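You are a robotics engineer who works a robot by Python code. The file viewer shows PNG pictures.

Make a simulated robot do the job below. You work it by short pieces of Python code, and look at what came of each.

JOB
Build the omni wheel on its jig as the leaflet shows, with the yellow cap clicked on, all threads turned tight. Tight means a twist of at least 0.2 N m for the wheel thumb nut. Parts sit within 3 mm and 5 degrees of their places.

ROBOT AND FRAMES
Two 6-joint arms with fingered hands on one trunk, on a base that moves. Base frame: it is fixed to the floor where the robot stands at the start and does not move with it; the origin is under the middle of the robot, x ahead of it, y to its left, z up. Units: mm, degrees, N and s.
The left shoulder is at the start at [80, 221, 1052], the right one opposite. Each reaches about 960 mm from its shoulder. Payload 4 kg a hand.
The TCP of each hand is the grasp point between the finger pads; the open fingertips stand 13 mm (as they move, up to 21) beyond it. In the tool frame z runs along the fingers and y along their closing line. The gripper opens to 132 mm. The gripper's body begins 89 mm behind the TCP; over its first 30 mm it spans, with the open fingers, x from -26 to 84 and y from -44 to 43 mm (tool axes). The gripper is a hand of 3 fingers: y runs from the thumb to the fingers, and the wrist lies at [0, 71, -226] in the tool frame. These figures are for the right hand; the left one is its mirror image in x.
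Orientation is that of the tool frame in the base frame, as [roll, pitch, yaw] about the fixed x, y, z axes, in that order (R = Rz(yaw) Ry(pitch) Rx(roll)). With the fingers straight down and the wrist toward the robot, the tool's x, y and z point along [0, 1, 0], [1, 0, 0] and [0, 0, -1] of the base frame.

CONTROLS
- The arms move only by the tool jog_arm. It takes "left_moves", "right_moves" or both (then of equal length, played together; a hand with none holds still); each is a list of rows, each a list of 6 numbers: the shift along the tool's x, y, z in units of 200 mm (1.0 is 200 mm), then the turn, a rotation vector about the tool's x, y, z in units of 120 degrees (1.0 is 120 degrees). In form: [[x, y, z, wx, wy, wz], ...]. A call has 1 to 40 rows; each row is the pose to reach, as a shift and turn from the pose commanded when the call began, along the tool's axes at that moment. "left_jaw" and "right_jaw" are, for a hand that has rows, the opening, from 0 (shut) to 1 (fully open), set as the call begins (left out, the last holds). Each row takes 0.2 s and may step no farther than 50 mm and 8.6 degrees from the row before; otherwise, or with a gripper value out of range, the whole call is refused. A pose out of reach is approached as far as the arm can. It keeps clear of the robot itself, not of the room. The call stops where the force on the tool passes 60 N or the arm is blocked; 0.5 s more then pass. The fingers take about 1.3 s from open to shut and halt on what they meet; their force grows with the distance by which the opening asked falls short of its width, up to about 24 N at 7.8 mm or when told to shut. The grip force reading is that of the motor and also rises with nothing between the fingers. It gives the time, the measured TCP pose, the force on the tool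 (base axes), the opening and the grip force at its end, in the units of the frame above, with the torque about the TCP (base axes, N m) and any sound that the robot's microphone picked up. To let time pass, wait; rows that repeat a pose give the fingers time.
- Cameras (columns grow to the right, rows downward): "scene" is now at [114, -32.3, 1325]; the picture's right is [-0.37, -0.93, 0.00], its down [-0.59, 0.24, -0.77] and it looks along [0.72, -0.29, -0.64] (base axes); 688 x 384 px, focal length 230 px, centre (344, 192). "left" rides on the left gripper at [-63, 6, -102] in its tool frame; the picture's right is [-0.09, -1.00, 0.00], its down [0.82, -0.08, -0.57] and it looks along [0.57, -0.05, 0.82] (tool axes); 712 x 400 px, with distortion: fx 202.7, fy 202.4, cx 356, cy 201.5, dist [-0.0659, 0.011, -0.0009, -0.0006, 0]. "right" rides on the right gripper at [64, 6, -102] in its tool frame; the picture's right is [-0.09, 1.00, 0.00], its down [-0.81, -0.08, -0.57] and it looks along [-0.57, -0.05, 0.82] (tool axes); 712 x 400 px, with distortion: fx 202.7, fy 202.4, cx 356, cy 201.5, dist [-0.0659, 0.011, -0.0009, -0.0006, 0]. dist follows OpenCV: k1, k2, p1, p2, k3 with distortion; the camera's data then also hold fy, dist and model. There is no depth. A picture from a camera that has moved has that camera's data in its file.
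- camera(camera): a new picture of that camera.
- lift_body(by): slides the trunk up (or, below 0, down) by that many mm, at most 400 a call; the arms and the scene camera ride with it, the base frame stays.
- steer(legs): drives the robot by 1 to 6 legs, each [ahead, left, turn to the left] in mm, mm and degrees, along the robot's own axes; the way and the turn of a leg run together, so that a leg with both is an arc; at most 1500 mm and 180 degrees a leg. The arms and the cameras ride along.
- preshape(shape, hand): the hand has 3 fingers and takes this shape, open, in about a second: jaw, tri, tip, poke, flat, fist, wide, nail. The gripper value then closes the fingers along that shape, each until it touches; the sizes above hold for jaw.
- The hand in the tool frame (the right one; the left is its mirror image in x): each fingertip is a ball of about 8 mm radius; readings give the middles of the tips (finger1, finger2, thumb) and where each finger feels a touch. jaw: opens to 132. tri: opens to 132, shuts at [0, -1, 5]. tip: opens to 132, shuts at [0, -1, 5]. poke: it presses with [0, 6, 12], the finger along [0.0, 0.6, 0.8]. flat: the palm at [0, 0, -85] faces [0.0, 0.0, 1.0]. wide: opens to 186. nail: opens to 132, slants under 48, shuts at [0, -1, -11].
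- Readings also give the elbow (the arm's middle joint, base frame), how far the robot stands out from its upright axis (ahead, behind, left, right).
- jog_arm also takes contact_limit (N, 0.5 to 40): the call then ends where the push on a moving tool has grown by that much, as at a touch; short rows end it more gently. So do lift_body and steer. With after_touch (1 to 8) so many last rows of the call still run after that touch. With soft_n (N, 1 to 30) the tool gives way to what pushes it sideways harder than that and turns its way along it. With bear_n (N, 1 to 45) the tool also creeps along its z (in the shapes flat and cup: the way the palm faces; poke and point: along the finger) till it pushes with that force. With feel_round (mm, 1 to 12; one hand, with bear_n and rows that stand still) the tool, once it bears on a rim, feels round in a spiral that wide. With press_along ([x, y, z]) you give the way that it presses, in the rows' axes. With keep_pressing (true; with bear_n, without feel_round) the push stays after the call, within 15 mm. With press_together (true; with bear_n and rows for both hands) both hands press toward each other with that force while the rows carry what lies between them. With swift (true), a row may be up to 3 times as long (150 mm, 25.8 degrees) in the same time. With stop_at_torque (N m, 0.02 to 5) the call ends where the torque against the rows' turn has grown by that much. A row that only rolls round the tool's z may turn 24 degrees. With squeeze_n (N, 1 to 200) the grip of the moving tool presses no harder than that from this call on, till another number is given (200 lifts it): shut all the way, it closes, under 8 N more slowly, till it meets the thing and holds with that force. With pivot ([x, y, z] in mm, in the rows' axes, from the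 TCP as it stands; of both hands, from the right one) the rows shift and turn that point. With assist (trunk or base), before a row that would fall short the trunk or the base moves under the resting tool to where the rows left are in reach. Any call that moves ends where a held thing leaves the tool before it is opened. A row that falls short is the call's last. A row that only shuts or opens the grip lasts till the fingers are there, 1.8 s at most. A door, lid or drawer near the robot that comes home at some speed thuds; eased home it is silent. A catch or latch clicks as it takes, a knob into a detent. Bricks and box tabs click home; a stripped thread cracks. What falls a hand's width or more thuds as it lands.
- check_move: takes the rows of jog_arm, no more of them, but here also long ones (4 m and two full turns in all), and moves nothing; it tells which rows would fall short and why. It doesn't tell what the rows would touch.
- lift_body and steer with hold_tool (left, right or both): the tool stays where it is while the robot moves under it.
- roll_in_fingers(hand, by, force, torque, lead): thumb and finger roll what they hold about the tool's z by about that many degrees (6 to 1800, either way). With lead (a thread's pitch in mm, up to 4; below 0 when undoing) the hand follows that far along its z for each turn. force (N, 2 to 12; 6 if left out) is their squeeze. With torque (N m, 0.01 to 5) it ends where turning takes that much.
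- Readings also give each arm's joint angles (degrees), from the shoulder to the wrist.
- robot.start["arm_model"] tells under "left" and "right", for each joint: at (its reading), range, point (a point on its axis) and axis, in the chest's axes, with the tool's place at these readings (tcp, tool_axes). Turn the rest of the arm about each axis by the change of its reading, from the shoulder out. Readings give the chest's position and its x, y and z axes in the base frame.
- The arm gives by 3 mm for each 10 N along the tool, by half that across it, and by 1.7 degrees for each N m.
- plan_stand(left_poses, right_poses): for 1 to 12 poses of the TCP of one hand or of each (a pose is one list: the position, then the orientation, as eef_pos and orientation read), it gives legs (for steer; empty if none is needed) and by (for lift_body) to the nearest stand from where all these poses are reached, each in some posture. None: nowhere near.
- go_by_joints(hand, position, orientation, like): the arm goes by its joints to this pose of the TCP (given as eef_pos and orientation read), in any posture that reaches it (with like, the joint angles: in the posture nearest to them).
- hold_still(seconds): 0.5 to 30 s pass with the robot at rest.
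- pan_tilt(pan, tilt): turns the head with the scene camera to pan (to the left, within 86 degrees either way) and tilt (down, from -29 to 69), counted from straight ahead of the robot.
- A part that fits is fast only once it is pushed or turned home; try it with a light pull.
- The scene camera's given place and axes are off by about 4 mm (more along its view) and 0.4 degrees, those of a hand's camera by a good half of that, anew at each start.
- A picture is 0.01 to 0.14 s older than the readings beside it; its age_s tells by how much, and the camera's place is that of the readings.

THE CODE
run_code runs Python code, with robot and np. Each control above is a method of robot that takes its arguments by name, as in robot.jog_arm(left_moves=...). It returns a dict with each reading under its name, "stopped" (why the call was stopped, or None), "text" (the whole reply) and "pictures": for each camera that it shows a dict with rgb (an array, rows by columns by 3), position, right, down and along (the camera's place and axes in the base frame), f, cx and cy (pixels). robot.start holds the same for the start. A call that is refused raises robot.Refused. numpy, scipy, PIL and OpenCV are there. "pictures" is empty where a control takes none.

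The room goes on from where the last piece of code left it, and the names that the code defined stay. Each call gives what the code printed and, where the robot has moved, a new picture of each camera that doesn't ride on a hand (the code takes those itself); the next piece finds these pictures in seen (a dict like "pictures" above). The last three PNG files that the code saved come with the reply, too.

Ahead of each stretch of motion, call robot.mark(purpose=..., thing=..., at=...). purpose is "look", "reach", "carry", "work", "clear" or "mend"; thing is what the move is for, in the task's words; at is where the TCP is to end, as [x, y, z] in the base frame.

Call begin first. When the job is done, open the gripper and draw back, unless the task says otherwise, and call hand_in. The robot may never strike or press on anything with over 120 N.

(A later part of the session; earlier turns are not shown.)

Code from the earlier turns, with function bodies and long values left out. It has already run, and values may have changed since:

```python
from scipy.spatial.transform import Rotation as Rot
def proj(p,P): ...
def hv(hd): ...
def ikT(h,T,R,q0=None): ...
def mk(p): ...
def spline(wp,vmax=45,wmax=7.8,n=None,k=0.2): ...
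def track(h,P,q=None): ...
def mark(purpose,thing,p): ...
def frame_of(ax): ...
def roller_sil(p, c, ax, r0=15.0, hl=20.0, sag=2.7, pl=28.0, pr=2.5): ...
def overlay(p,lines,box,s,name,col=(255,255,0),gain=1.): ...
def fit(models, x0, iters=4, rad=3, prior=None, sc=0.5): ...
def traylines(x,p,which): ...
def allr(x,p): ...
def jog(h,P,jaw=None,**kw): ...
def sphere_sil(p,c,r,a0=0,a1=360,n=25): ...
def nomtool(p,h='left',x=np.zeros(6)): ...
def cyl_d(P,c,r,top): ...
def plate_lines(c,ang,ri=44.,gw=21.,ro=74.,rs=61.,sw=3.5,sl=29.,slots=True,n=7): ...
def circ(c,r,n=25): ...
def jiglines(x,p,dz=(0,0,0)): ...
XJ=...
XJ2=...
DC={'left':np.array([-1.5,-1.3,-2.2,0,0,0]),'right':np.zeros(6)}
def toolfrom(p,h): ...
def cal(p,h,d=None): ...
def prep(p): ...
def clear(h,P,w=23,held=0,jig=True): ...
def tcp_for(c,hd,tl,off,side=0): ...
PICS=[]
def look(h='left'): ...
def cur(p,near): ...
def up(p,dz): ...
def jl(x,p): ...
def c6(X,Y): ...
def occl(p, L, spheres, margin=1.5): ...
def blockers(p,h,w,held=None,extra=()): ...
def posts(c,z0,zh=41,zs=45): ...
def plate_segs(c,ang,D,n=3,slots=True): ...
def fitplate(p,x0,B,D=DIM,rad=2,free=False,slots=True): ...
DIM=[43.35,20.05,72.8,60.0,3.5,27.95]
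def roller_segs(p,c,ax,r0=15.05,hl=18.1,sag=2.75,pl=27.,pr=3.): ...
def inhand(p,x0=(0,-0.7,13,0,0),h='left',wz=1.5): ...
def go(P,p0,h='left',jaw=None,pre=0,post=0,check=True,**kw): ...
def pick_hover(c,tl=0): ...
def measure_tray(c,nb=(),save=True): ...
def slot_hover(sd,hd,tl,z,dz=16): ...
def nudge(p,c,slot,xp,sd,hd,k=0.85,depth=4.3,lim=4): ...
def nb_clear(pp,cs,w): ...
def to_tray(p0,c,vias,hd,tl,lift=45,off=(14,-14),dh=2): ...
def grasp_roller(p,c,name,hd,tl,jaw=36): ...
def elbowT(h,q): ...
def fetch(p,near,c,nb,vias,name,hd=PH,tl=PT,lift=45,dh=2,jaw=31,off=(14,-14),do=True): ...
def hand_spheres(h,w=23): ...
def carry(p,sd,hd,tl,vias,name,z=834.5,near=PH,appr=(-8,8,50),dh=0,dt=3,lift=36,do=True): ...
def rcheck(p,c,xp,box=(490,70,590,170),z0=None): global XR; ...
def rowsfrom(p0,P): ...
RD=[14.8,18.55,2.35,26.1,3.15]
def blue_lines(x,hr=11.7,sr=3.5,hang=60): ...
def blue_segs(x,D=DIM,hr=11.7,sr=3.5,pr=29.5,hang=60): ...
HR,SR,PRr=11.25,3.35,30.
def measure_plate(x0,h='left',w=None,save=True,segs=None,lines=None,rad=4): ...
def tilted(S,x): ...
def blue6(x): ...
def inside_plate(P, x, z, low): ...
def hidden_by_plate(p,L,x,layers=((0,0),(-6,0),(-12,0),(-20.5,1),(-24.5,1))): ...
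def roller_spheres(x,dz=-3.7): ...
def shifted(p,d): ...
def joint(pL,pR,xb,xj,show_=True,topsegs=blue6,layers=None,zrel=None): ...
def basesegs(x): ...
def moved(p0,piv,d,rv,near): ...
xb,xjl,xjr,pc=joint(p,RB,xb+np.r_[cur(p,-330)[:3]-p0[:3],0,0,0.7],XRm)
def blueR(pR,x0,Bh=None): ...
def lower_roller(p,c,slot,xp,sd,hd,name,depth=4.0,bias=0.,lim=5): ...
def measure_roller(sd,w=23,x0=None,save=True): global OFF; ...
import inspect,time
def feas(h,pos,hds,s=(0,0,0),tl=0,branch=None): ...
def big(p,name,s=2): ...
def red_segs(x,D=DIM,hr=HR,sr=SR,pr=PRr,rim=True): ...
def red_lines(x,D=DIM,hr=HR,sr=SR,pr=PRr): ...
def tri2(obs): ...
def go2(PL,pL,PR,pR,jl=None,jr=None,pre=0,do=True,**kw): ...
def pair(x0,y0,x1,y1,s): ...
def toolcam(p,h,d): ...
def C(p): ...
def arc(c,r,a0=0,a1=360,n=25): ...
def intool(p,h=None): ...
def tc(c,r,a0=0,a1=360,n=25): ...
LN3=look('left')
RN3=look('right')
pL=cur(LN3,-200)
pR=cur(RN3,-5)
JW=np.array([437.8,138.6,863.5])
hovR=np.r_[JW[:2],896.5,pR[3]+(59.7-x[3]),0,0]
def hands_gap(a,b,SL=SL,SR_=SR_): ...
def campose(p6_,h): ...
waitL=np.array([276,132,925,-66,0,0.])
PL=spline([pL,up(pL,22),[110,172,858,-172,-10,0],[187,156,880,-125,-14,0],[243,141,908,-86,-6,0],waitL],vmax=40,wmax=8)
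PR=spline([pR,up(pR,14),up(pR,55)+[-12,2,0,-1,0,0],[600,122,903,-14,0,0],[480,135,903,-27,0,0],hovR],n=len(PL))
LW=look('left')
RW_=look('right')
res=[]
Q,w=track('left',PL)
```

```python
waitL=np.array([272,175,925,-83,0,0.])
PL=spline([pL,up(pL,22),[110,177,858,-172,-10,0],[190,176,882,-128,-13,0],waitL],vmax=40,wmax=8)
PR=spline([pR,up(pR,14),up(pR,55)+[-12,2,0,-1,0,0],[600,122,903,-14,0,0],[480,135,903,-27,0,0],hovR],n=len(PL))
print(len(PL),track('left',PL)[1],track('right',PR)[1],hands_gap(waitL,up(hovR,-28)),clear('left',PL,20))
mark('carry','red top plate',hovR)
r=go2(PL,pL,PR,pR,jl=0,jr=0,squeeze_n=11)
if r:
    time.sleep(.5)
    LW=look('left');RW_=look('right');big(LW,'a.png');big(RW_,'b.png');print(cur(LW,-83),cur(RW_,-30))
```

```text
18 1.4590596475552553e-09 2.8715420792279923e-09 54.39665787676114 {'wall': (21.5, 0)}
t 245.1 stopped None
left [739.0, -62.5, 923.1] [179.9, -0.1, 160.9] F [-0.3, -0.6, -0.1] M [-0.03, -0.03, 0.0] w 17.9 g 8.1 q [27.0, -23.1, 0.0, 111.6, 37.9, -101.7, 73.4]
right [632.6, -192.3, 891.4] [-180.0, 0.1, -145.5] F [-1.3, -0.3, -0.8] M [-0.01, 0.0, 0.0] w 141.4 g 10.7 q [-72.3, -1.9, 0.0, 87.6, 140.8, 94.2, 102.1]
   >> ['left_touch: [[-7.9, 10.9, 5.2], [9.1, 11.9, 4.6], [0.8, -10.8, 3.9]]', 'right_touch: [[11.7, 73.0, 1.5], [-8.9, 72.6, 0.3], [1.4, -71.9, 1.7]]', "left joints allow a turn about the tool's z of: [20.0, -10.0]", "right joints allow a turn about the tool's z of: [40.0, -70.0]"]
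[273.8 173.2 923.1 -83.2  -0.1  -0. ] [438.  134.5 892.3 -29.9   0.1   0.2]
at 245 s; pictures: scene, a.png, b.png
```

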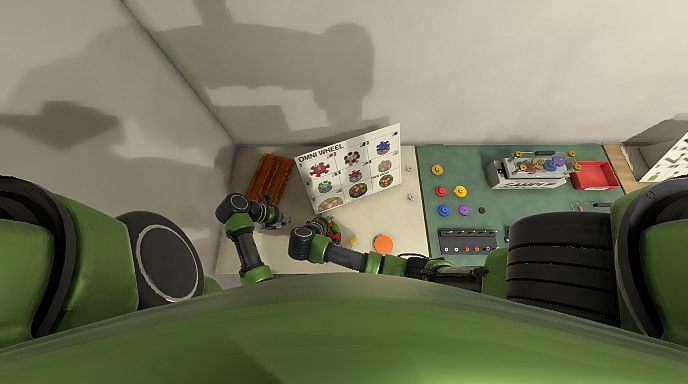

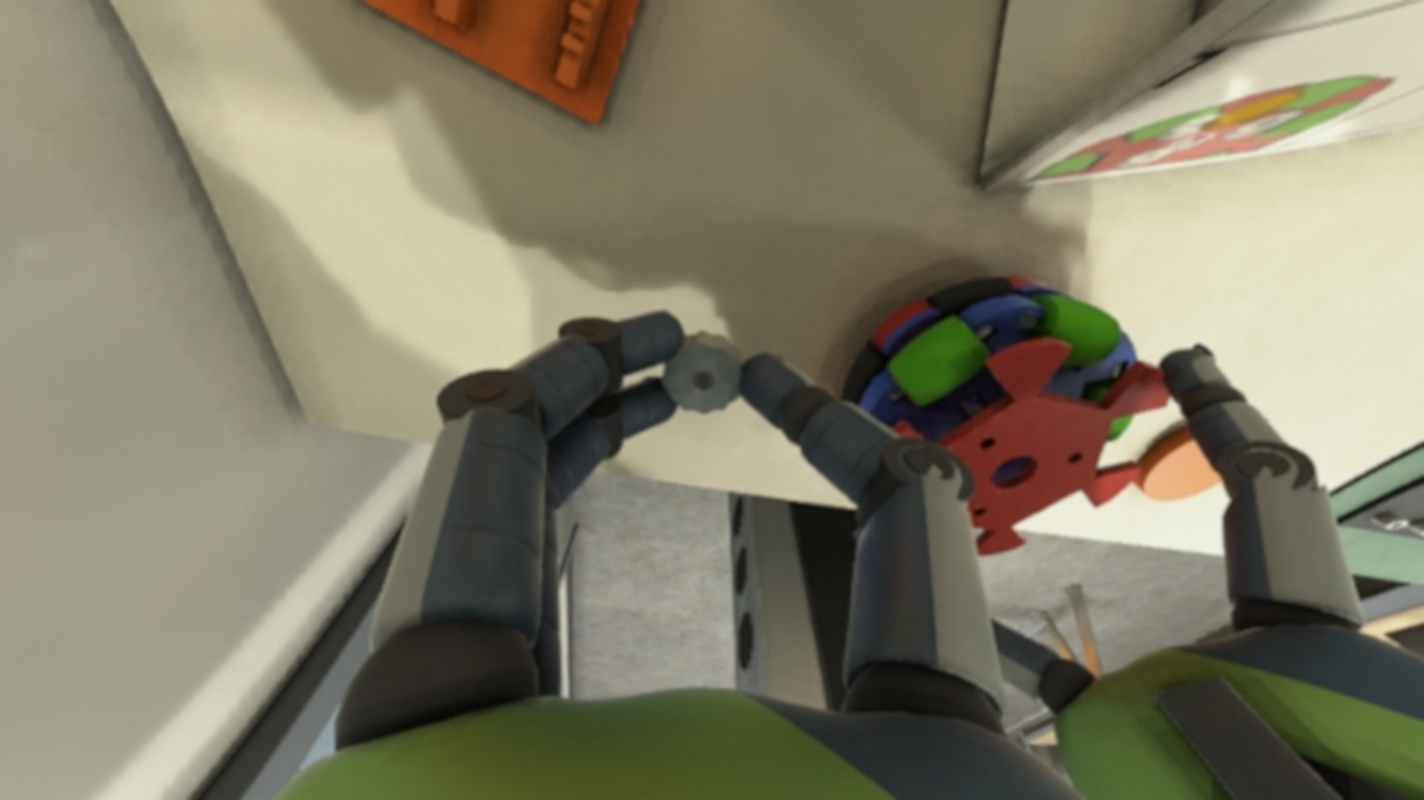

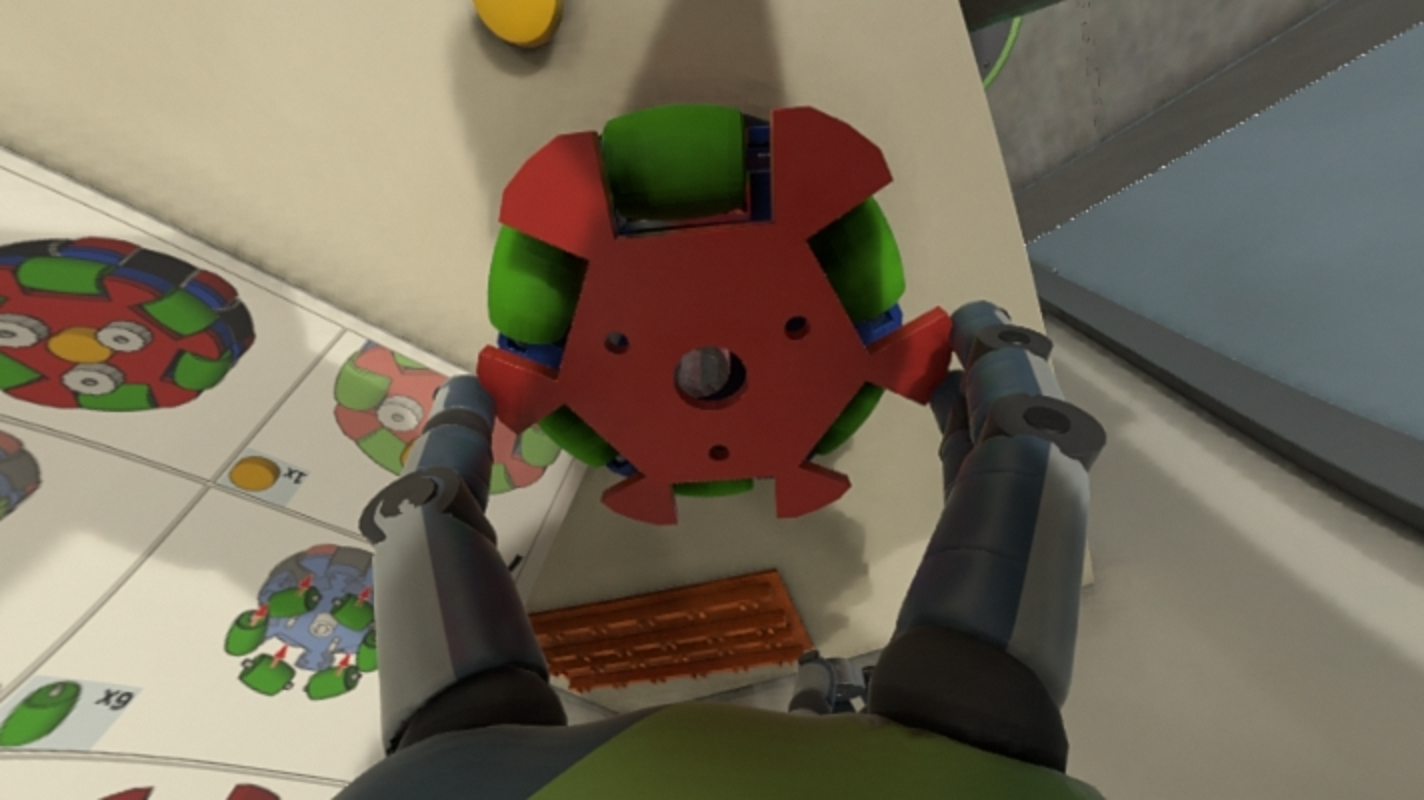

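```python
print(RD)
def red6(x): return tilted(red_segs(x[:4],rim=False),x)
def red6_lines(x): return [tilted(l,x) for l in red_lines(x[:4])]
pr=C(RW_);pl=C(LW)
x0=np.r_[pr['T']+pr['R']@[0,0.6,2],60,0,0]
BR_=blockers(pr,'right',142);k=~occl(pr,red6(x0)[:,1],BR_)
xr,qq=fit([(lambda x:pr,lambda x,q:red6(x)[k])],x0,iters=6,rad=3,sc=.4);print('red R',xr.round(2).tolist(),qq,pr['R'].T@(xr[:3]-pr['T']))
xj=np.r_[JW,-1.05]
overlay(pr,red6_lines(xr)+plate_lines(xj[:3],xj[3],*DIM),(225,40,490,275),4.4,'a.png',gain=1.6)
overlay(pl,red6_lines(xr)+plate_lines(xj[:3],xj[3],*DIM),(415,130,595,285),6.5,'b.png',gain=1.7)
```

```text
[14.8, 18.55, 2.35, 26.1, 3.15]
red R [438.43, 133.53, 890.17, 60.21, -0.07, 0.23] (216, 0.14) [0.9 0.7 2.1]
at 245 s; pictures: a.png, b.png
```

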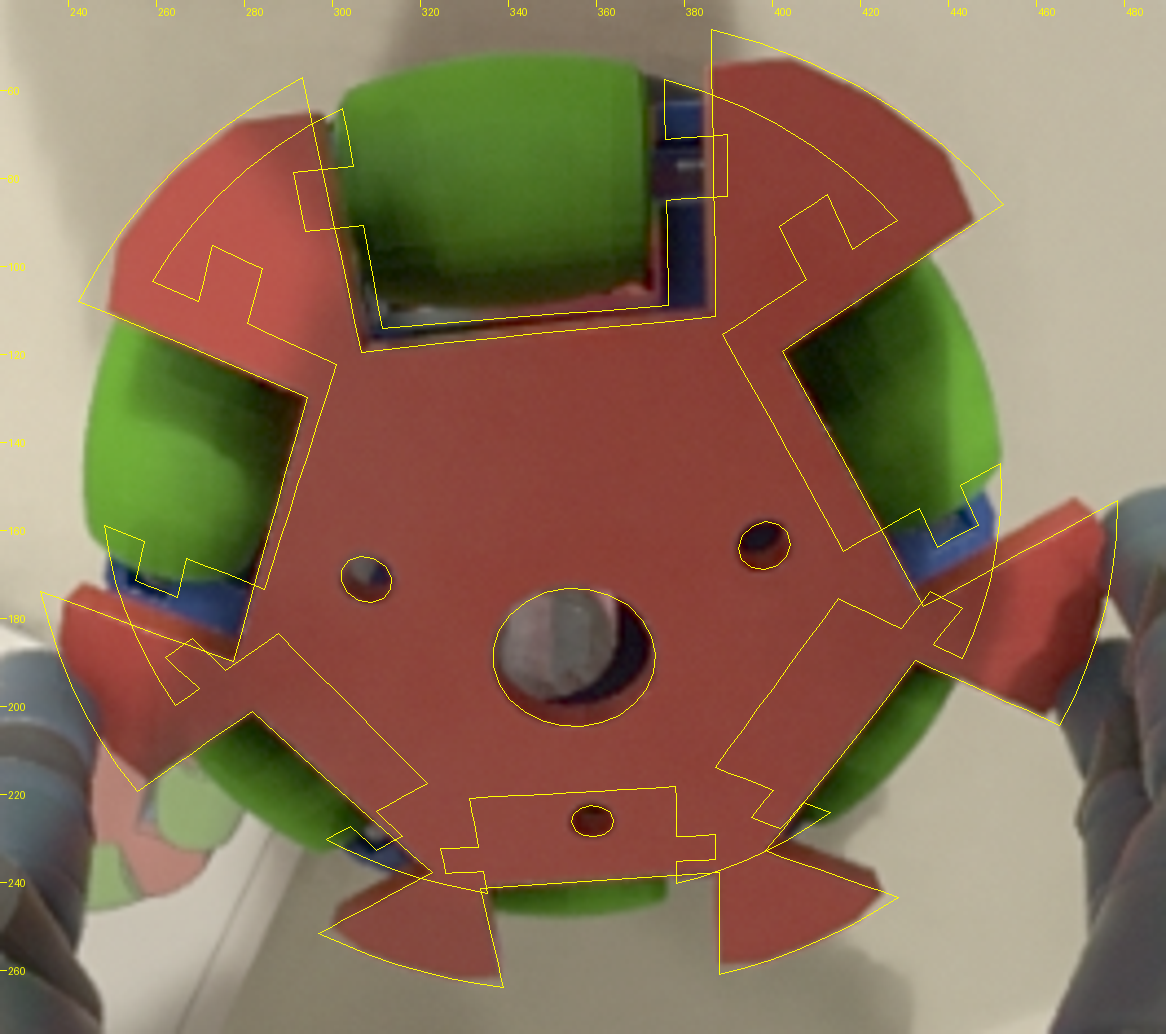

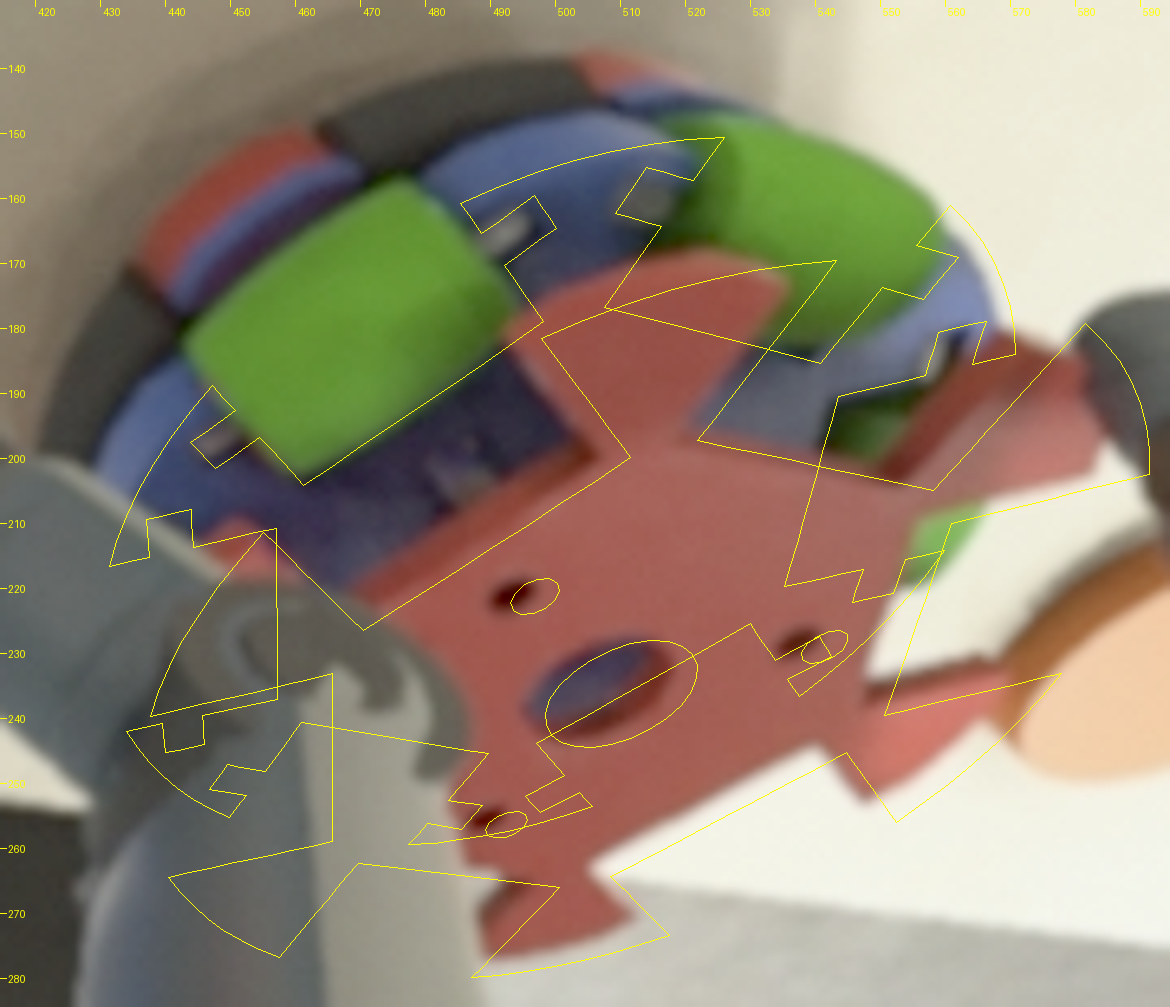

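```python
def red_out(D=DIM):
    # outline points (local: e along gap direction) with outward normals
    ri,gw,ro=D[:3];P=[];N=[]
    for k in range(6):
        e=hv(60*k);t=hv(60*k-90)
        for s in np.linspace(-gw+2,gw-2,10):P.append(ri*e+s*t);N.append(e)
        for sg in(1,-1):
            for s in np.linspace(ri+2,64,7):P.append(s*e+sg*gw*t);N.append(-sg*t)
        for a in np.linspace(-6,6,4):v=hv(60*k+30+a);P.append(ro*v);N.append(v)
    for cc,r,n in[(np.zeros(3),HR,20)]+[(PRr*hv(120*k),SR,8) for k in range(3)]:
        for a in np.arange(n)*360/n:P.append(cc+r*hv(a));N.append(-hv(a))
    return np.array(P),np.array(N)
RO,RNn=red_out();RHOLE=np.arange(len(RO))>=6*28
def Rmat(x): return Rot.from_rotvec(np.radians([x[4],x[5],0])).as_matrix()@Rot.from_euler('z',x[3],degrees=True).as_matrix()
def red_model(x,cam_pos,t,x_ref):
    M=Rmat(x_ref);face=((cam_pos-(x_ref[:3]+RO@M.T))*(RNn@M.T)).sum(1)>0
    P=RO-np.outer(face&~RHOLE,[0,0,t]);Tn=np.cross([0,0,1.],RNn);M=Rmat(x)
    return x[:3]+np.stack([P-.4*Tn,P,P+.4*Tn],1)@M.T
def in_red(P,x,m=1.2):
    d=P[:,:2]-x[:2];ins=np.linalg.norm(d,axis=1)<72.8+m
    for k in range(6):
        a=x[3]+60*k;ins&=~((d@hv(a)[:2]>43.35+m)&(np.abs(d@hv(a-90)[:2])<20.05-m))
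    return ins
def hid_red(p,L,x,t=5):
    o=p['position'];H=np.zeros(len(L),bool)
    for dz in(0,-t/2,-t):
        z=x[2]+dz;H|=in_red(o+(L-o)*((z-o[2])/(L[:,2]-o[2]))[:,None],x)&(L[:,2]<z+1e-6)
    return H
def blue_out(x):
    S=list(plate_segs(x[:3],x[3],DIM))
    for k in range(6):
        for a in np.linspace(-7,7,5):S.append([x[:3]+DIM[2]*hv(x[3]+30+60*k+a+j) for j in(-.5,0,.5)])
    return np.array(S)
def green_sides(x,q,dz=-4):
    S=[]
    for k in range(6):
        a=x[3]+60*k;c=x[:3]+60*hv(a)+[0,0,dz];L=roller_sil(q,c,hv(a-90),*RD)
        for l in L[:2]:
            for i in range(1,len(l)-1):S.append(l[i-1:i+2])
    return np.array(S)
def green_sph(x,dz=-4): return np.array([[*(x[:3]+60*hv(x[3]+60*k)+t*hv(x[3]+60*k-90)+[0,0,dz]),r] for k in range(6) for t,r in((-7,12.5),(0,14),(7,12.5))])
def shiftcam(p,d): q=dict(p);q['position']=p['position']+d;return q
def joint2(LW,RW_,xr,xj,dl,t=5.,wl=18,wr=142,save=True,fit_t=False):
    pr=C(RW_);pl=C(LW)
    BR_=blockers(pr,'right',wr)
    for rad in(3,2):
        BLs=np.r_[blockers(shiftcam(pl,dl)|{'T':pl['T']+dl},'left',wl),BR_];ms=[];x_ref=xr.copy()
        for nm,pp,B in(('R',pr,BR_),('L',shiftcam(pl,dl),BLs)):
            S=red_model(xr,pp['position'],t,x_ref)[:,1];k1=~occl(pp,S,B,2)
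            if xr[2]-xj[2]<16:k1&=~occl(pp,S,green_sph(xj),1)
            S=blue_out(xj)[:,1];k2=~occl(pp,S,B,2)&~hid_red(pp,S,xr,t)&~occl(pp,S,green_sph(xj),.3)
            S=green_sides(xj,pp)[:,1];k3=~occl(pp,S,B,2)&~hid_red(pp,S,xr,t)&(S[:,2]>xj[2]-9)
            ms.append((nm,k1,k2,k3,pp['position'].copy()))
        def mkm(nm,k1,k2,k3,pos):
            pf=(lambda x:pr) if nm=='R' else (lambda x:shiftcam(pl,x[10:13]))
            return pf,lambda x,q:np.r_[red_model(x[:6],pos,x[13],x_ref)[k1],blue_out(x[6:10])[k2],green_sides(x[6:10],q)[k3]]
        x,qq=fit([mkm(*m) for m in ms],np.r_[xr,xj,dl,t],iters=4,rad=rad,sc=.4,prior=lambda x:np.r_[np.repeat((x[13]-t)*(.01 if fit_t else .3),30),(x[9]+1.05)*.3])
        xr,xj,dl=x[:6],x[6:10],x[10:13];t=x[13] if fit_t else t
    print('red',xr.round(2).tolist(),'wheel',xj.round(2).tolist(),'dl',dl.round(2).tolist(),'t',x[13].round(2),qq,[[int(k.sum()) for k in m[1:4]] for m in ms])
    print('red - wheel',(xr[:3]-xj[:3]).round(2).tolist(),'in tool',(pr['R'].T@(xr[:3]-pr['T'])).round(2).tolist())
    if save:
        for (nm,k1,k2,k3,pos),pp,box,s,f in zip(ms,(pr,shiftcam(pl,dl)),((225,40,490,275),(415,130,595,285)),(4.4,6.5),('a.png','b.png')):
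            overlay(pp,list(red_model(xr,pos,t,xr)[k1])+list(blue_out(xj)[k2])+list(green_sides(xj,pp)[k3]),box,s,f,gain=1.7)
    return xr,xj,dl,t
xj0=np.r_[438.5,136.5,863.5,-1.05]
xr1,xj1,dl,tR=joint2(LW,RW_,xr,xj0,np.array([2.,-2,0]),fit_t=True)
```

```text
red [438.22, 133.8, 889.68, 60.29, -0.11, 0.6] wheel [437.94, 139.94, 864.27, -1.37] dl [-1.1, 3.17, 3.47] t 5.53 (562, 0.26) [[205, 42, 71], [149, 93, 28]]
red - wheel [0.28, -6.15, 25.42] in tool [0.55, 0.56, 2.62]
at 245 s; pictures: a.png, b.png
```

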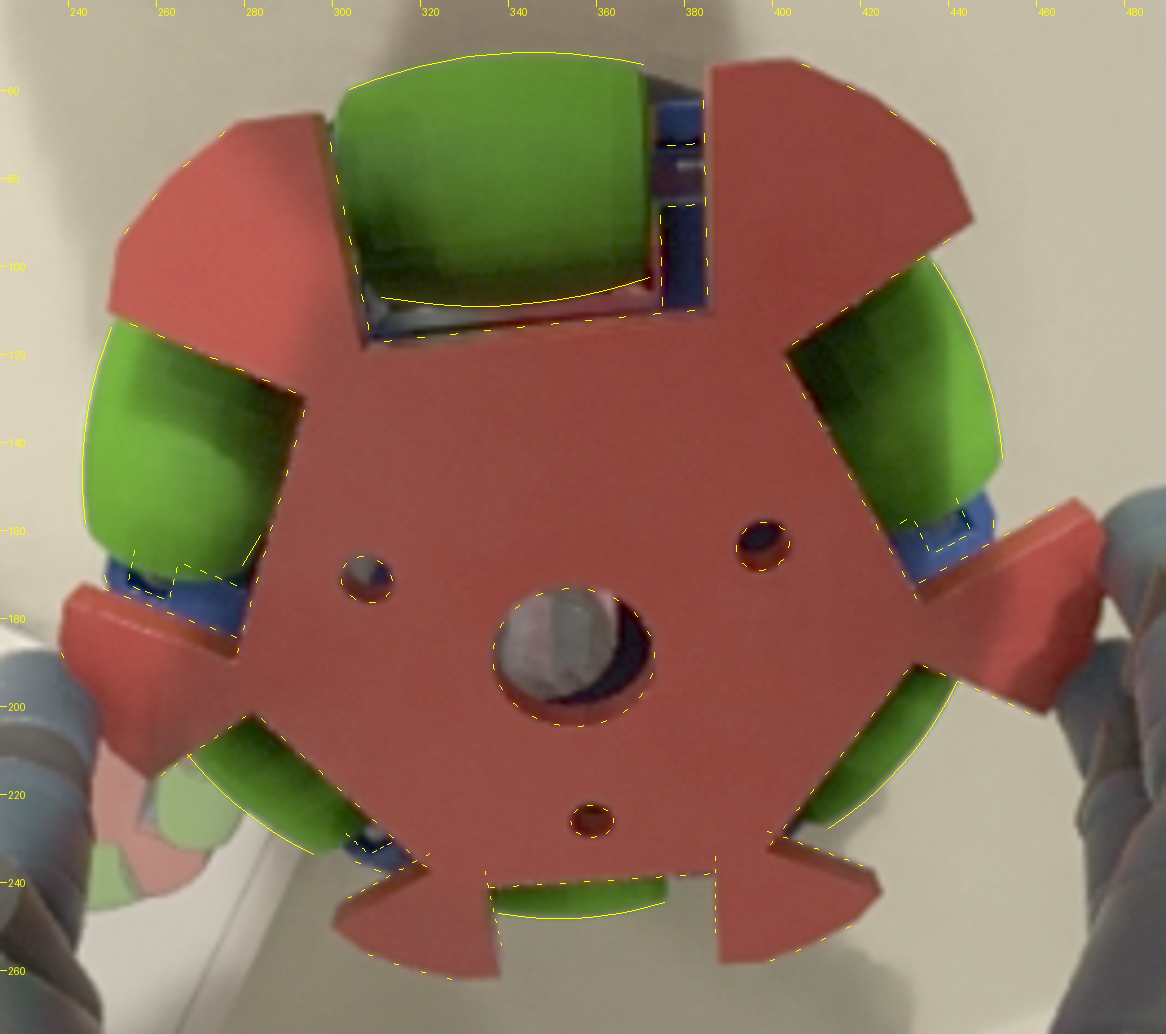

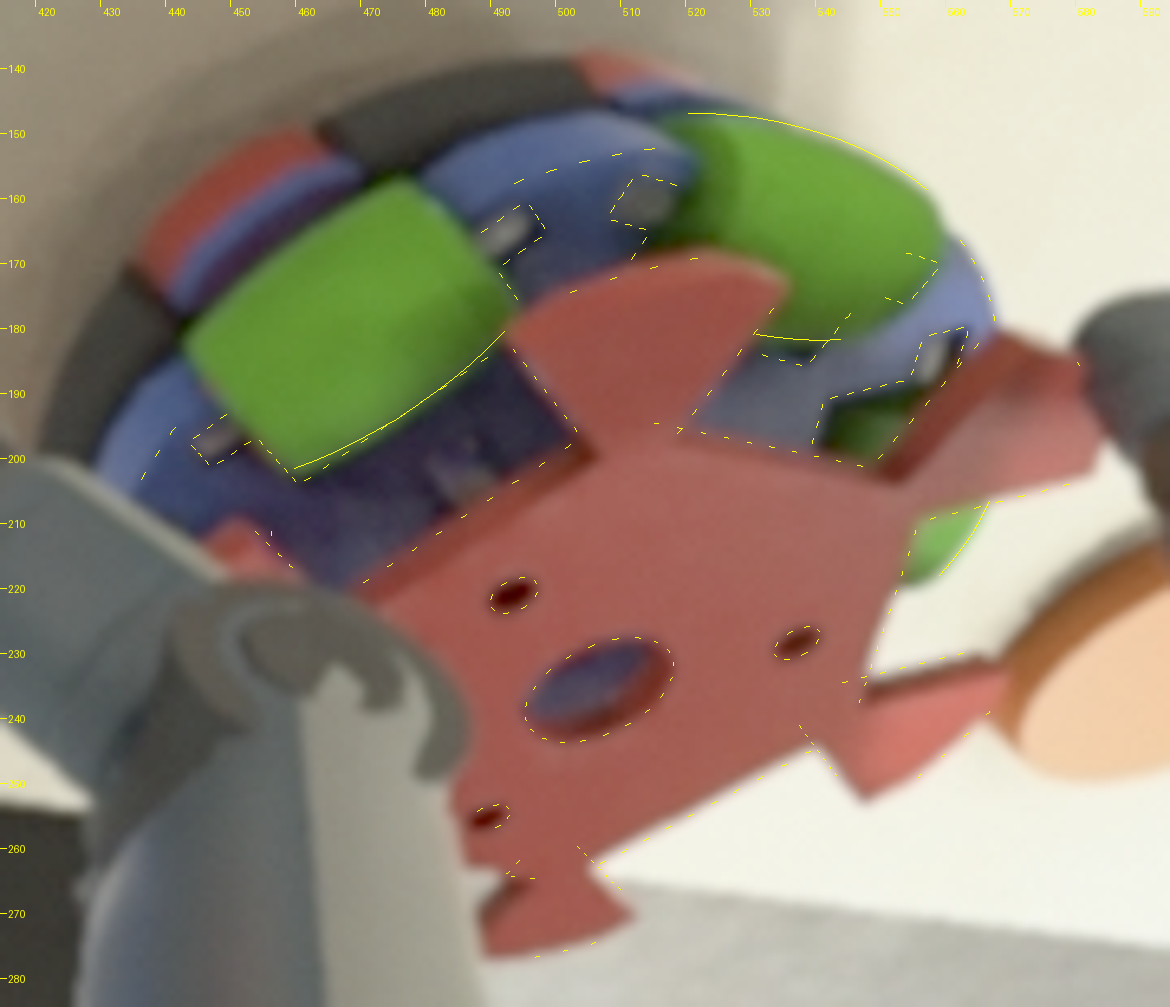

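```python
print(XJ,XJ2,xjl,xjr)
ps=[q for q in PICS if q['hand']=='left' and 185<q['t']<231]
print([(i,q['t']) for i,q in enumerate(ps)])
def stud_lines(c,z0,z1,q,r=3.):
    v=q['position']-c;v[2]=0;v/=np.linalg.norm(v);s=np.cross([0,0,1.],v)
    return [np.array([[c[0],c[1],z] for z in np.linspace(z0,z1,9)])+sg*r*s for sg in(1,-1)]
ims=[]
for tt in (199.0,210.4,228.3):
    q=min(ps,key=lambda q:abs(q['t']-tt-.5));pc=C(q)
    B=np.r_[blockers(pc,'left',23,np.array([0,0,12.5])),posts(np.r_[JW[:2],835.5],863.5),green_sph(np.r_[JW,-1.05])*[1,1,1,.8]]
    xp_,q2=fitplate(pc,np.r_[JW,-1.05],B,rad=3);print(q['t'],xp_.round(2),q2)
    L=[]
    for a in(60,180,-60):
        c=xp_[:3]+30*hv(a);L+=stud_lines(c,xp_[2],xp_[2]+17,pc)+[circ(c+[0,0,17],3,13),circ(xp_[:3]+30*hv(a+xp_[3]),3.35,13)]
    L+=[circ(xp_[:3]+[0,0,13],11)]
    m=proj(pc,xp_[:3]+[0,0,8])[0];ims.append(overlay(pc,L,(m[0]-55,m[1]-55,m[0]+55,m[1]+55),8,'abc'[len(ims)]+'.png',gain=1.5))
```

```text
[442.  140.9 837.6  30.2  43.7  19.5  71.5  59.7   3.3  27.5  40.6   6.8   0.7  -0.5  -6.5] [444.1 141.1 839.5  30.1  42.8  19.7  71.7  59.    3.4  27.5  40.5  10.9  -3.    0.1   1.4] [327.9  57.4 835.   29.8] [330.5  60.1 837.   29.8]
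[(0, 188.5), (1, 191.9), (2, 195.0), (3, 195.0), (4, 195.0), (5, 196.1), (6, 197.5), (7, 197.5), (8, 199.0), (9, 203.3), (10, 203.3), (11, 206.7), (12, 210.4), (13, 212.3), (14, 217.3), (15, 220.4), (16, 227.2), (17, 228.3), (18, 230.1)]
199.0 [437.2 140.6 862.5  -1. ] (123, 0.25)
210.4 [436.3 138.8 862.9  -1.1] (110, 0.24)
228.3 [437.8 137.3 863.1  -1.1] (104, 0.22)
at 245 s; pictures: a.png, b.png, c.png
```

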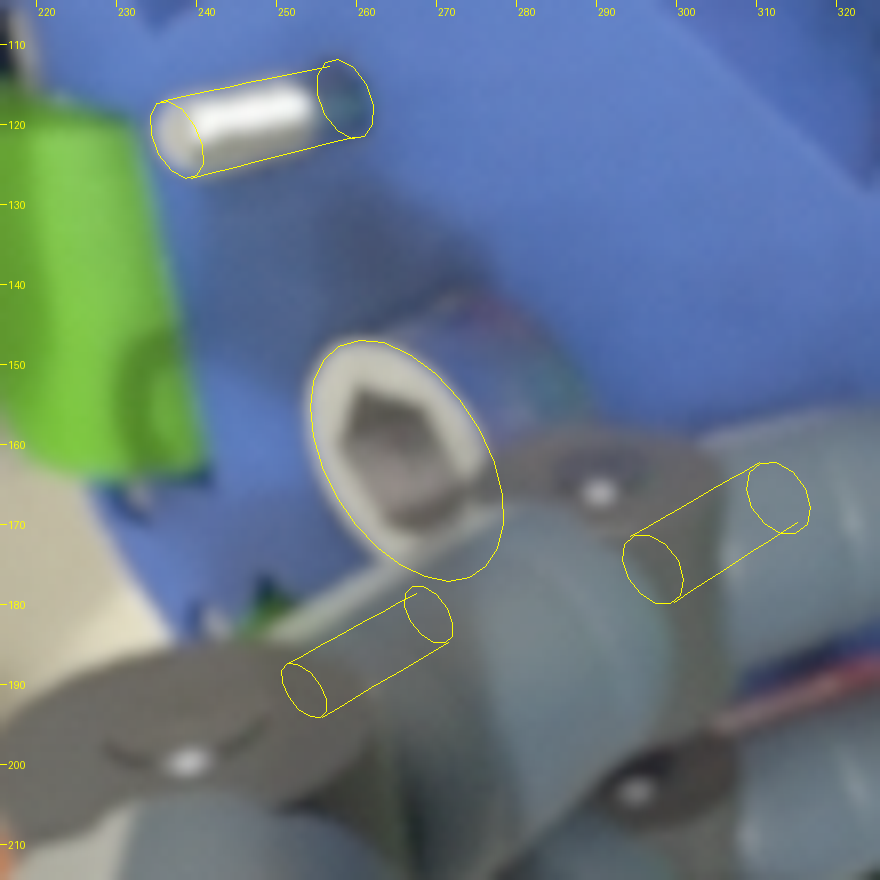

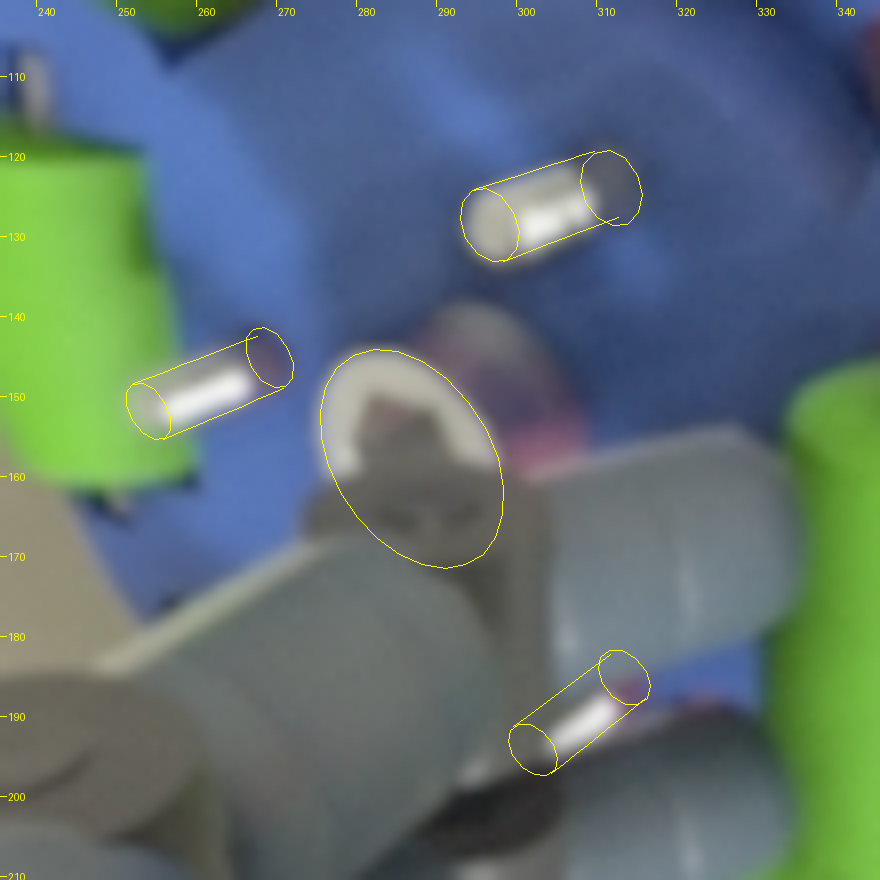

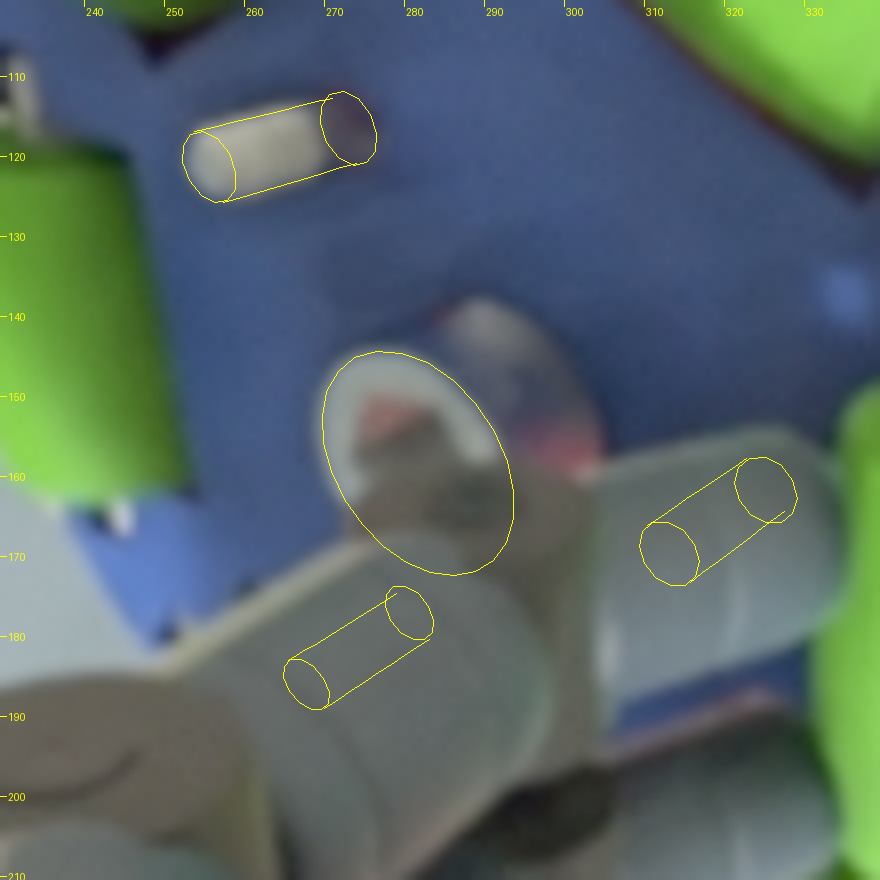

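```python
p0=cur(RW_,-30);d=np.r_[(xj1-xr1[:4])[:2],0]
P=np.array([moved(p0,xr1[:3],d*a,np.array([0.05,-0.3,59.6-xr1[3]])*a,-30) for a in(.6,1)])
mark('carry','red top plate',P[-1]);go(P,p0,h='right',contact_limit=4);time.sleep(.5)
LW2=look('left');RW2=look('right')
xr2,xj2,dl2,_=joint2(LW2,RW2,np.r_[xr1[:3]+d,59.6,0,0.3],xj1,dl,t=5.5)
```

```text
t 245.9 stopped None
right [637.7, -195.0, 891.5] [-179.9, -0.3, -146.4] F [0.3, -0.3, -0.9] M [-0.01, 0.0, -0.04] w 141.4 g 11.1 q [-71.3, -1.2, 0.0, 86.9, 140.7, 94.5, 101.6]
   >> ['left_touch: [[-8.7, 11.2, 4.6], [9.5, 11.9, 5.4], [1.3, -10.8, 4.4]]', 'right_touch: [[11.1, 72.6, 1.5], [-8.7, 72.6, 1.0], [1.7, -72.2, 2.6]]', "right joints allow a turn about the tool's z of: [40.0, -70.0]"]
red [437.22, 141.91, 891.96, 59.37, -0.12, 0.06] wheel [437.02, 141.21, 865.87, -0.98] dl [-1.9, 4.34, 4.97] t 5.47 (591, 0.25) [[205, 56, 72], [162, 89, 30]]
red - wheel [0.2, 0.7, 26.09] in tool [0.62, 0.61, 2.62]
at 246 s; pictures: scene, a.png, b.png
```

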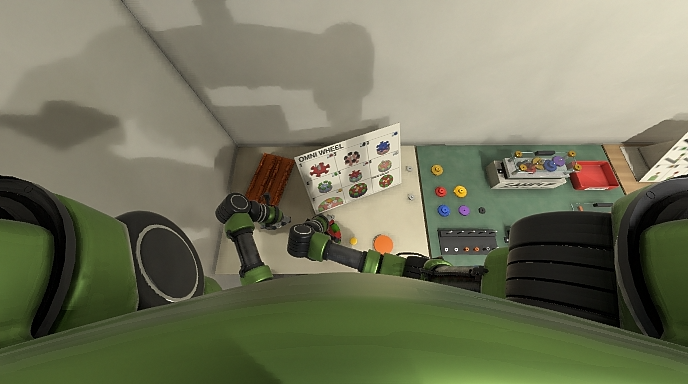

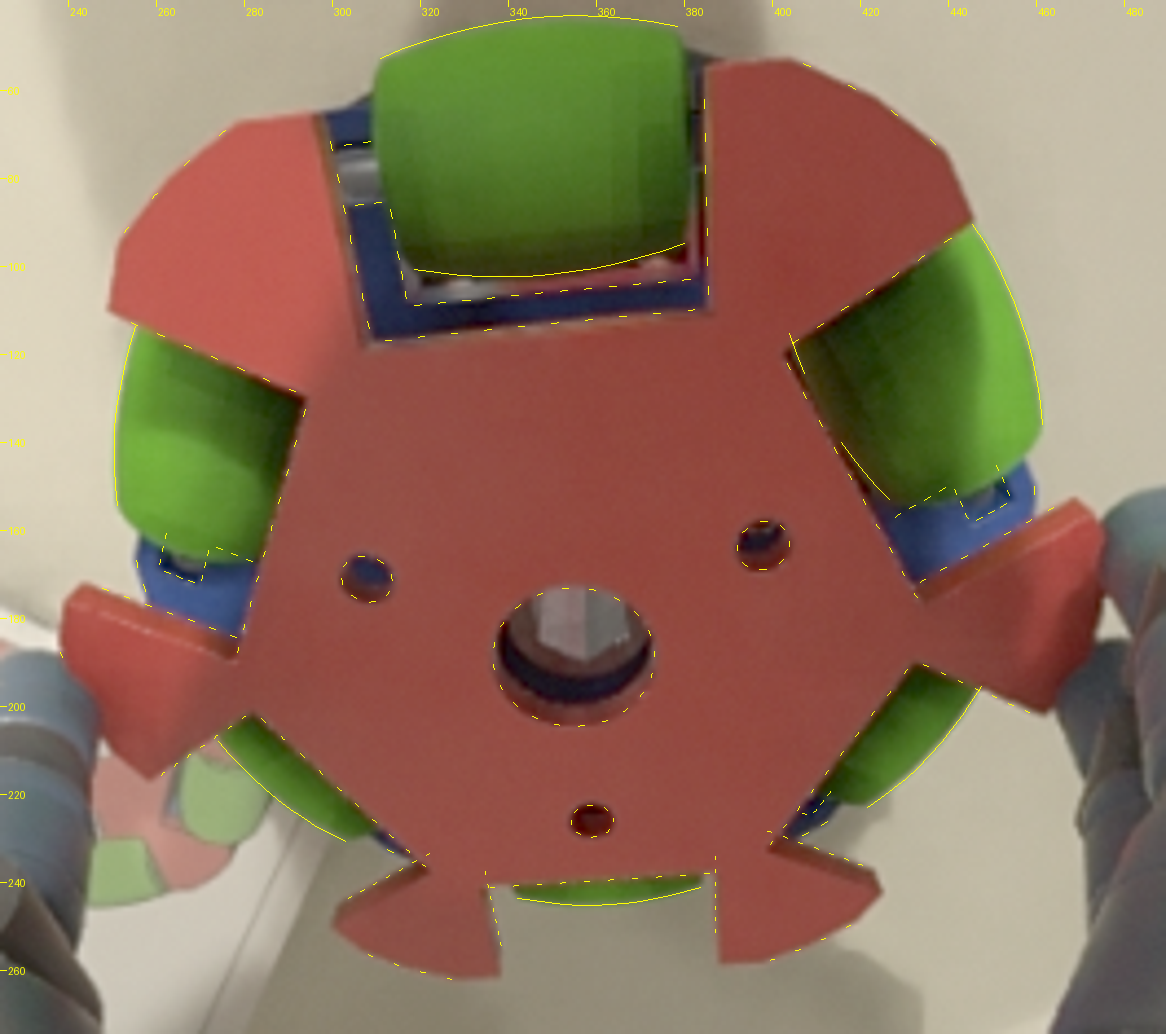

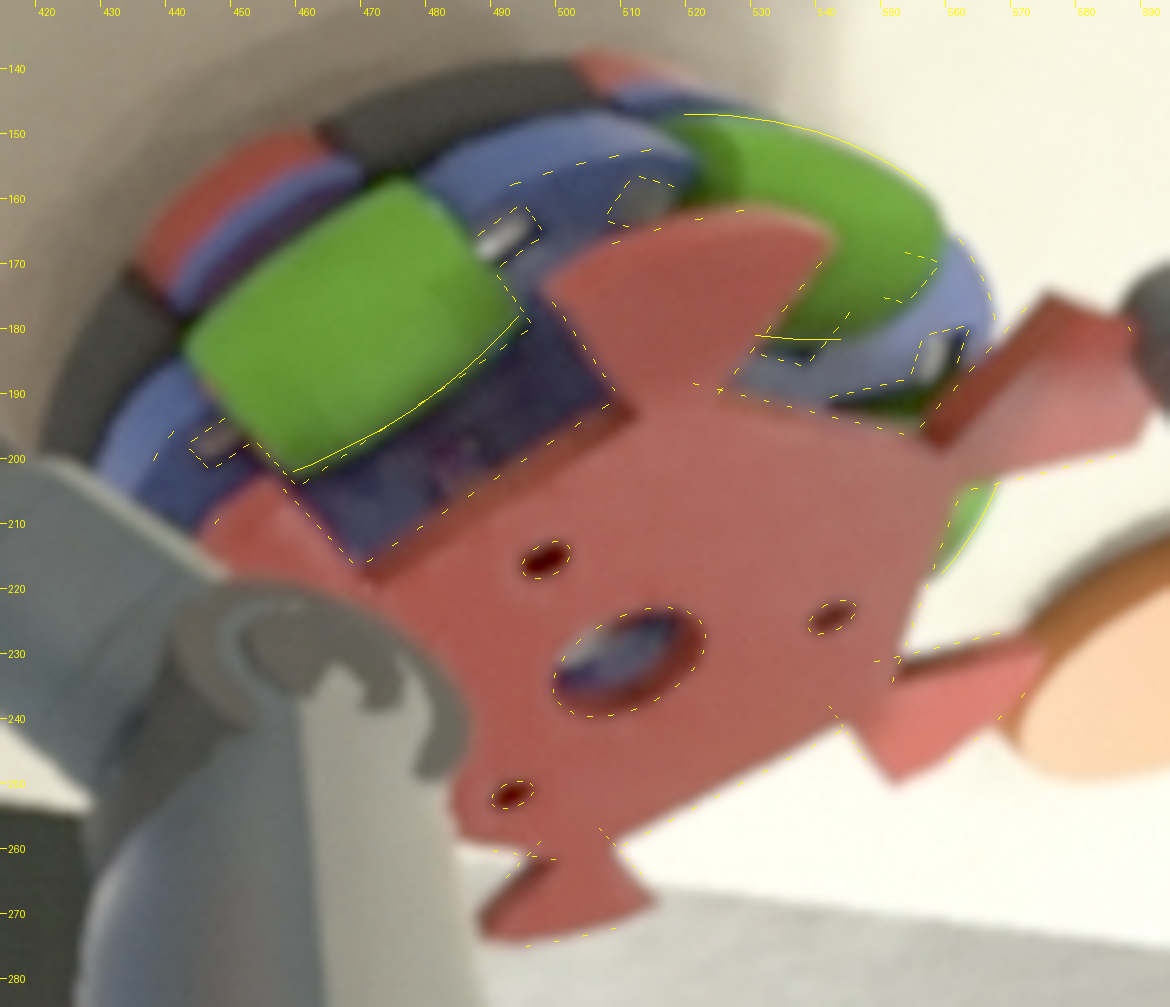

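```python
pr=C(RW2)
L=[circ(xj2[:3]+[0,0,13],11,49),circ(xr2[:3],HR,49),circ(xr2[:3]-[0,0,5.5],HR,49)]
for a in (60,180,-60): L+=[circ(xj2[:3]+30*hv(a)+[0,0,17],3,17),circ(xr2[:3]+30*hv(a-60+xr2[3]),3.35,17),circ(xr2[:3]+30*hv(a-60+xr2[3])-[0,0,5.5],3.35,17)]
overlay(pr,L,(295,150,415,235),9.5,'a.png',gain=2.0);overlay(pr,[],(295,150,415,235),9.5,'b.png',gain=2.0)
```

```text
at 246 s; pictures: a.png, b.png
```

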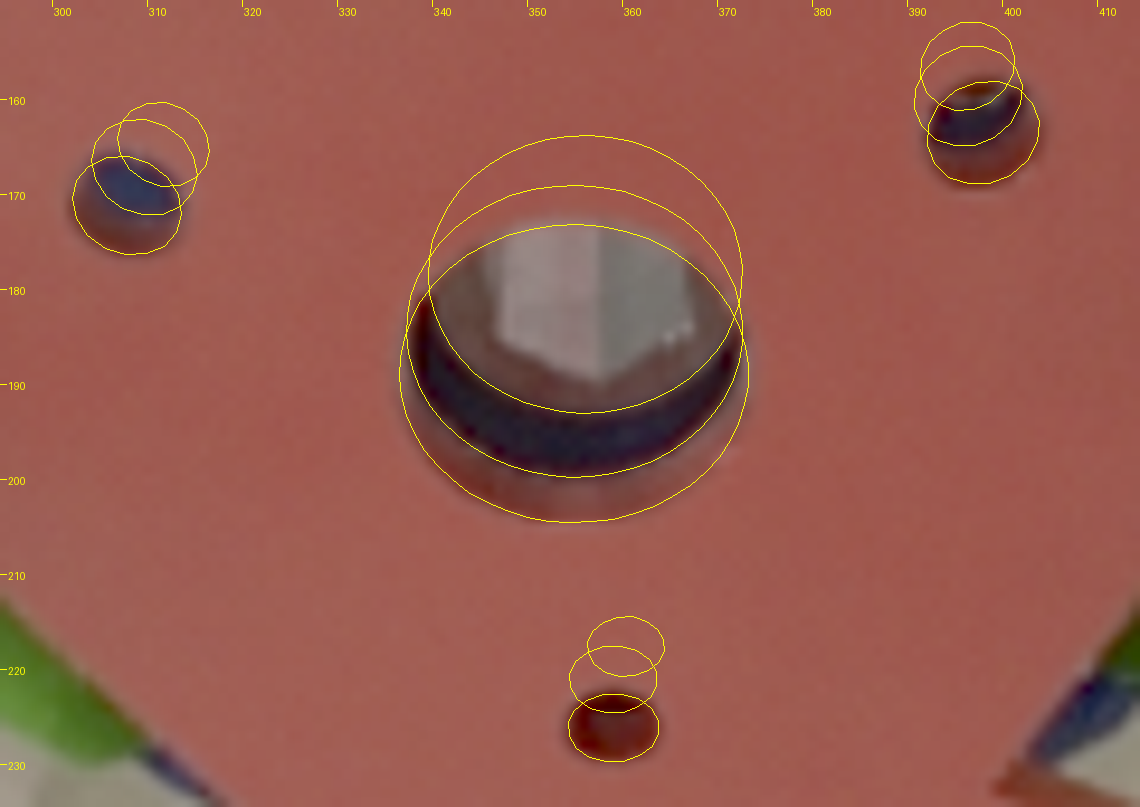

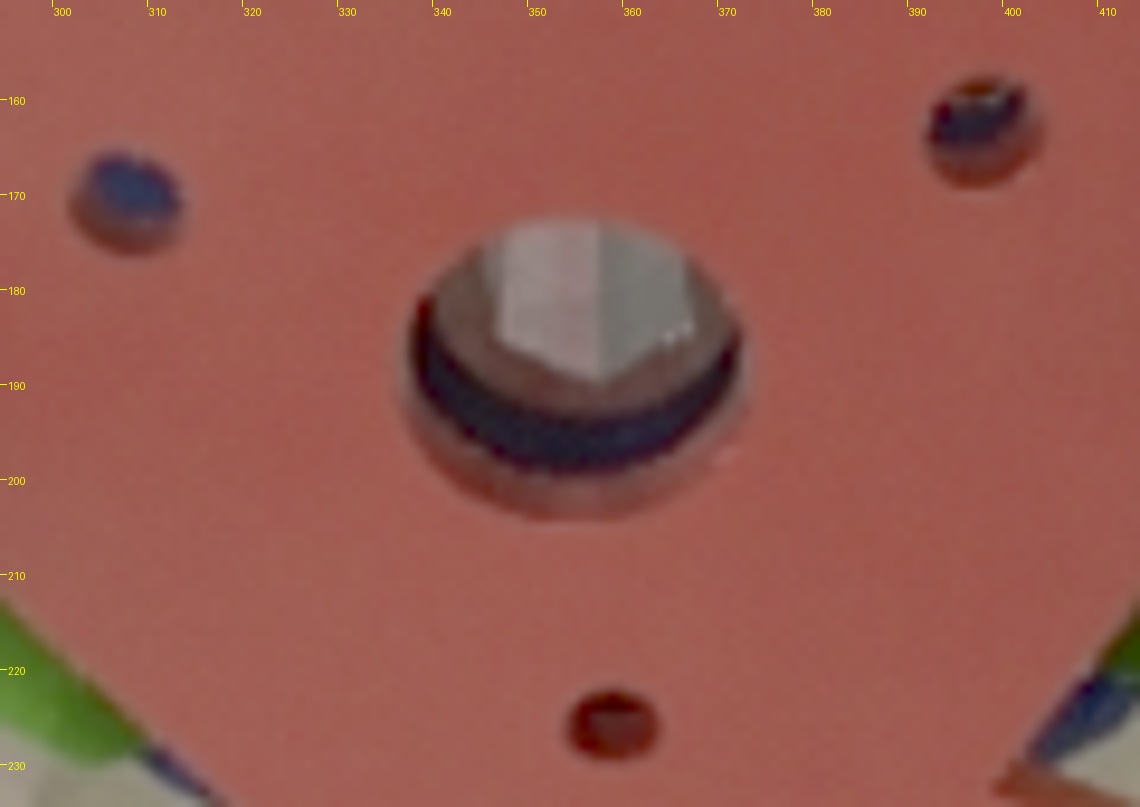

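```python
p0=cur(RW2,-30);d=np.r_[(xj2-xr2[:4])[:2],0]
zs=[0.3,1.0,2.8,4.6,7,10,13,16,19,21.3]
P=np.array([moved(p0,xr2[:3],d-[0,0,z],[0,0,0.15 if z<6 else -0.15],-30) for z in zs])
mark('carry','red top plate',P[-1]);r=go(P,p0,h='right',contact_limit=4);time.sleep(.5)
LW3=look('left');RW3=look('right');p1=cur(RW3,-30);print(p1-p0)
xr3,xj3,dl3,_=joint2(LW3,RW3,np.r_[xr2[:3]+(p1-p0)[:3],59.4,0,0],xj2,dl2,t=5.5)
```

```text
t 248.9 stopped stopped in row 10 (right hand): the force on the tool changed by as much as was asked; the commanded pose now lies on the row's line, as far along as the tool got
right [639.8, -191.3, 881.3] [179.9, 0.2, -146.5] F [-0.1, -1.5, 17.4] M [0.21, 0.15, 0.01] w 127.7 g 4.5 q [-71.2, -0.6, 0.0, 84.4, 141.0, 92.6, 103.1]
   >> ['right_touch: [[11.6, 70.0, 9.7], [-12.5, 69.1, 10.2], [0.6, -66.2, 10.3]]', "right joints allow a turn about the tool's z of: [50.0, -70.0]", 'heard: thud', "stopped in row 10 (right hand): the force on the tool changed by as much as was asked; the commanded pose now lies on the row's line, as far along as the tool got"]
[ -1.2  -0.7 -13.    0.   -0.4   0.4]
red [438.18, 139.43, 876.64, 59.15, -0.71, -0.62] wheel [437.85, 139.21, 863.86, -1.44] dl [-1.57, 4.15, 3.23] t 6.57 (491, 0.37) [[206, 26, 80], [158, 48, 49]]
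red - wheel [0.34, 0.22, 12.78] in tool [3.38, 0.98, 4.94]
at 249 s; pictures: scene, a.png, b.png
```

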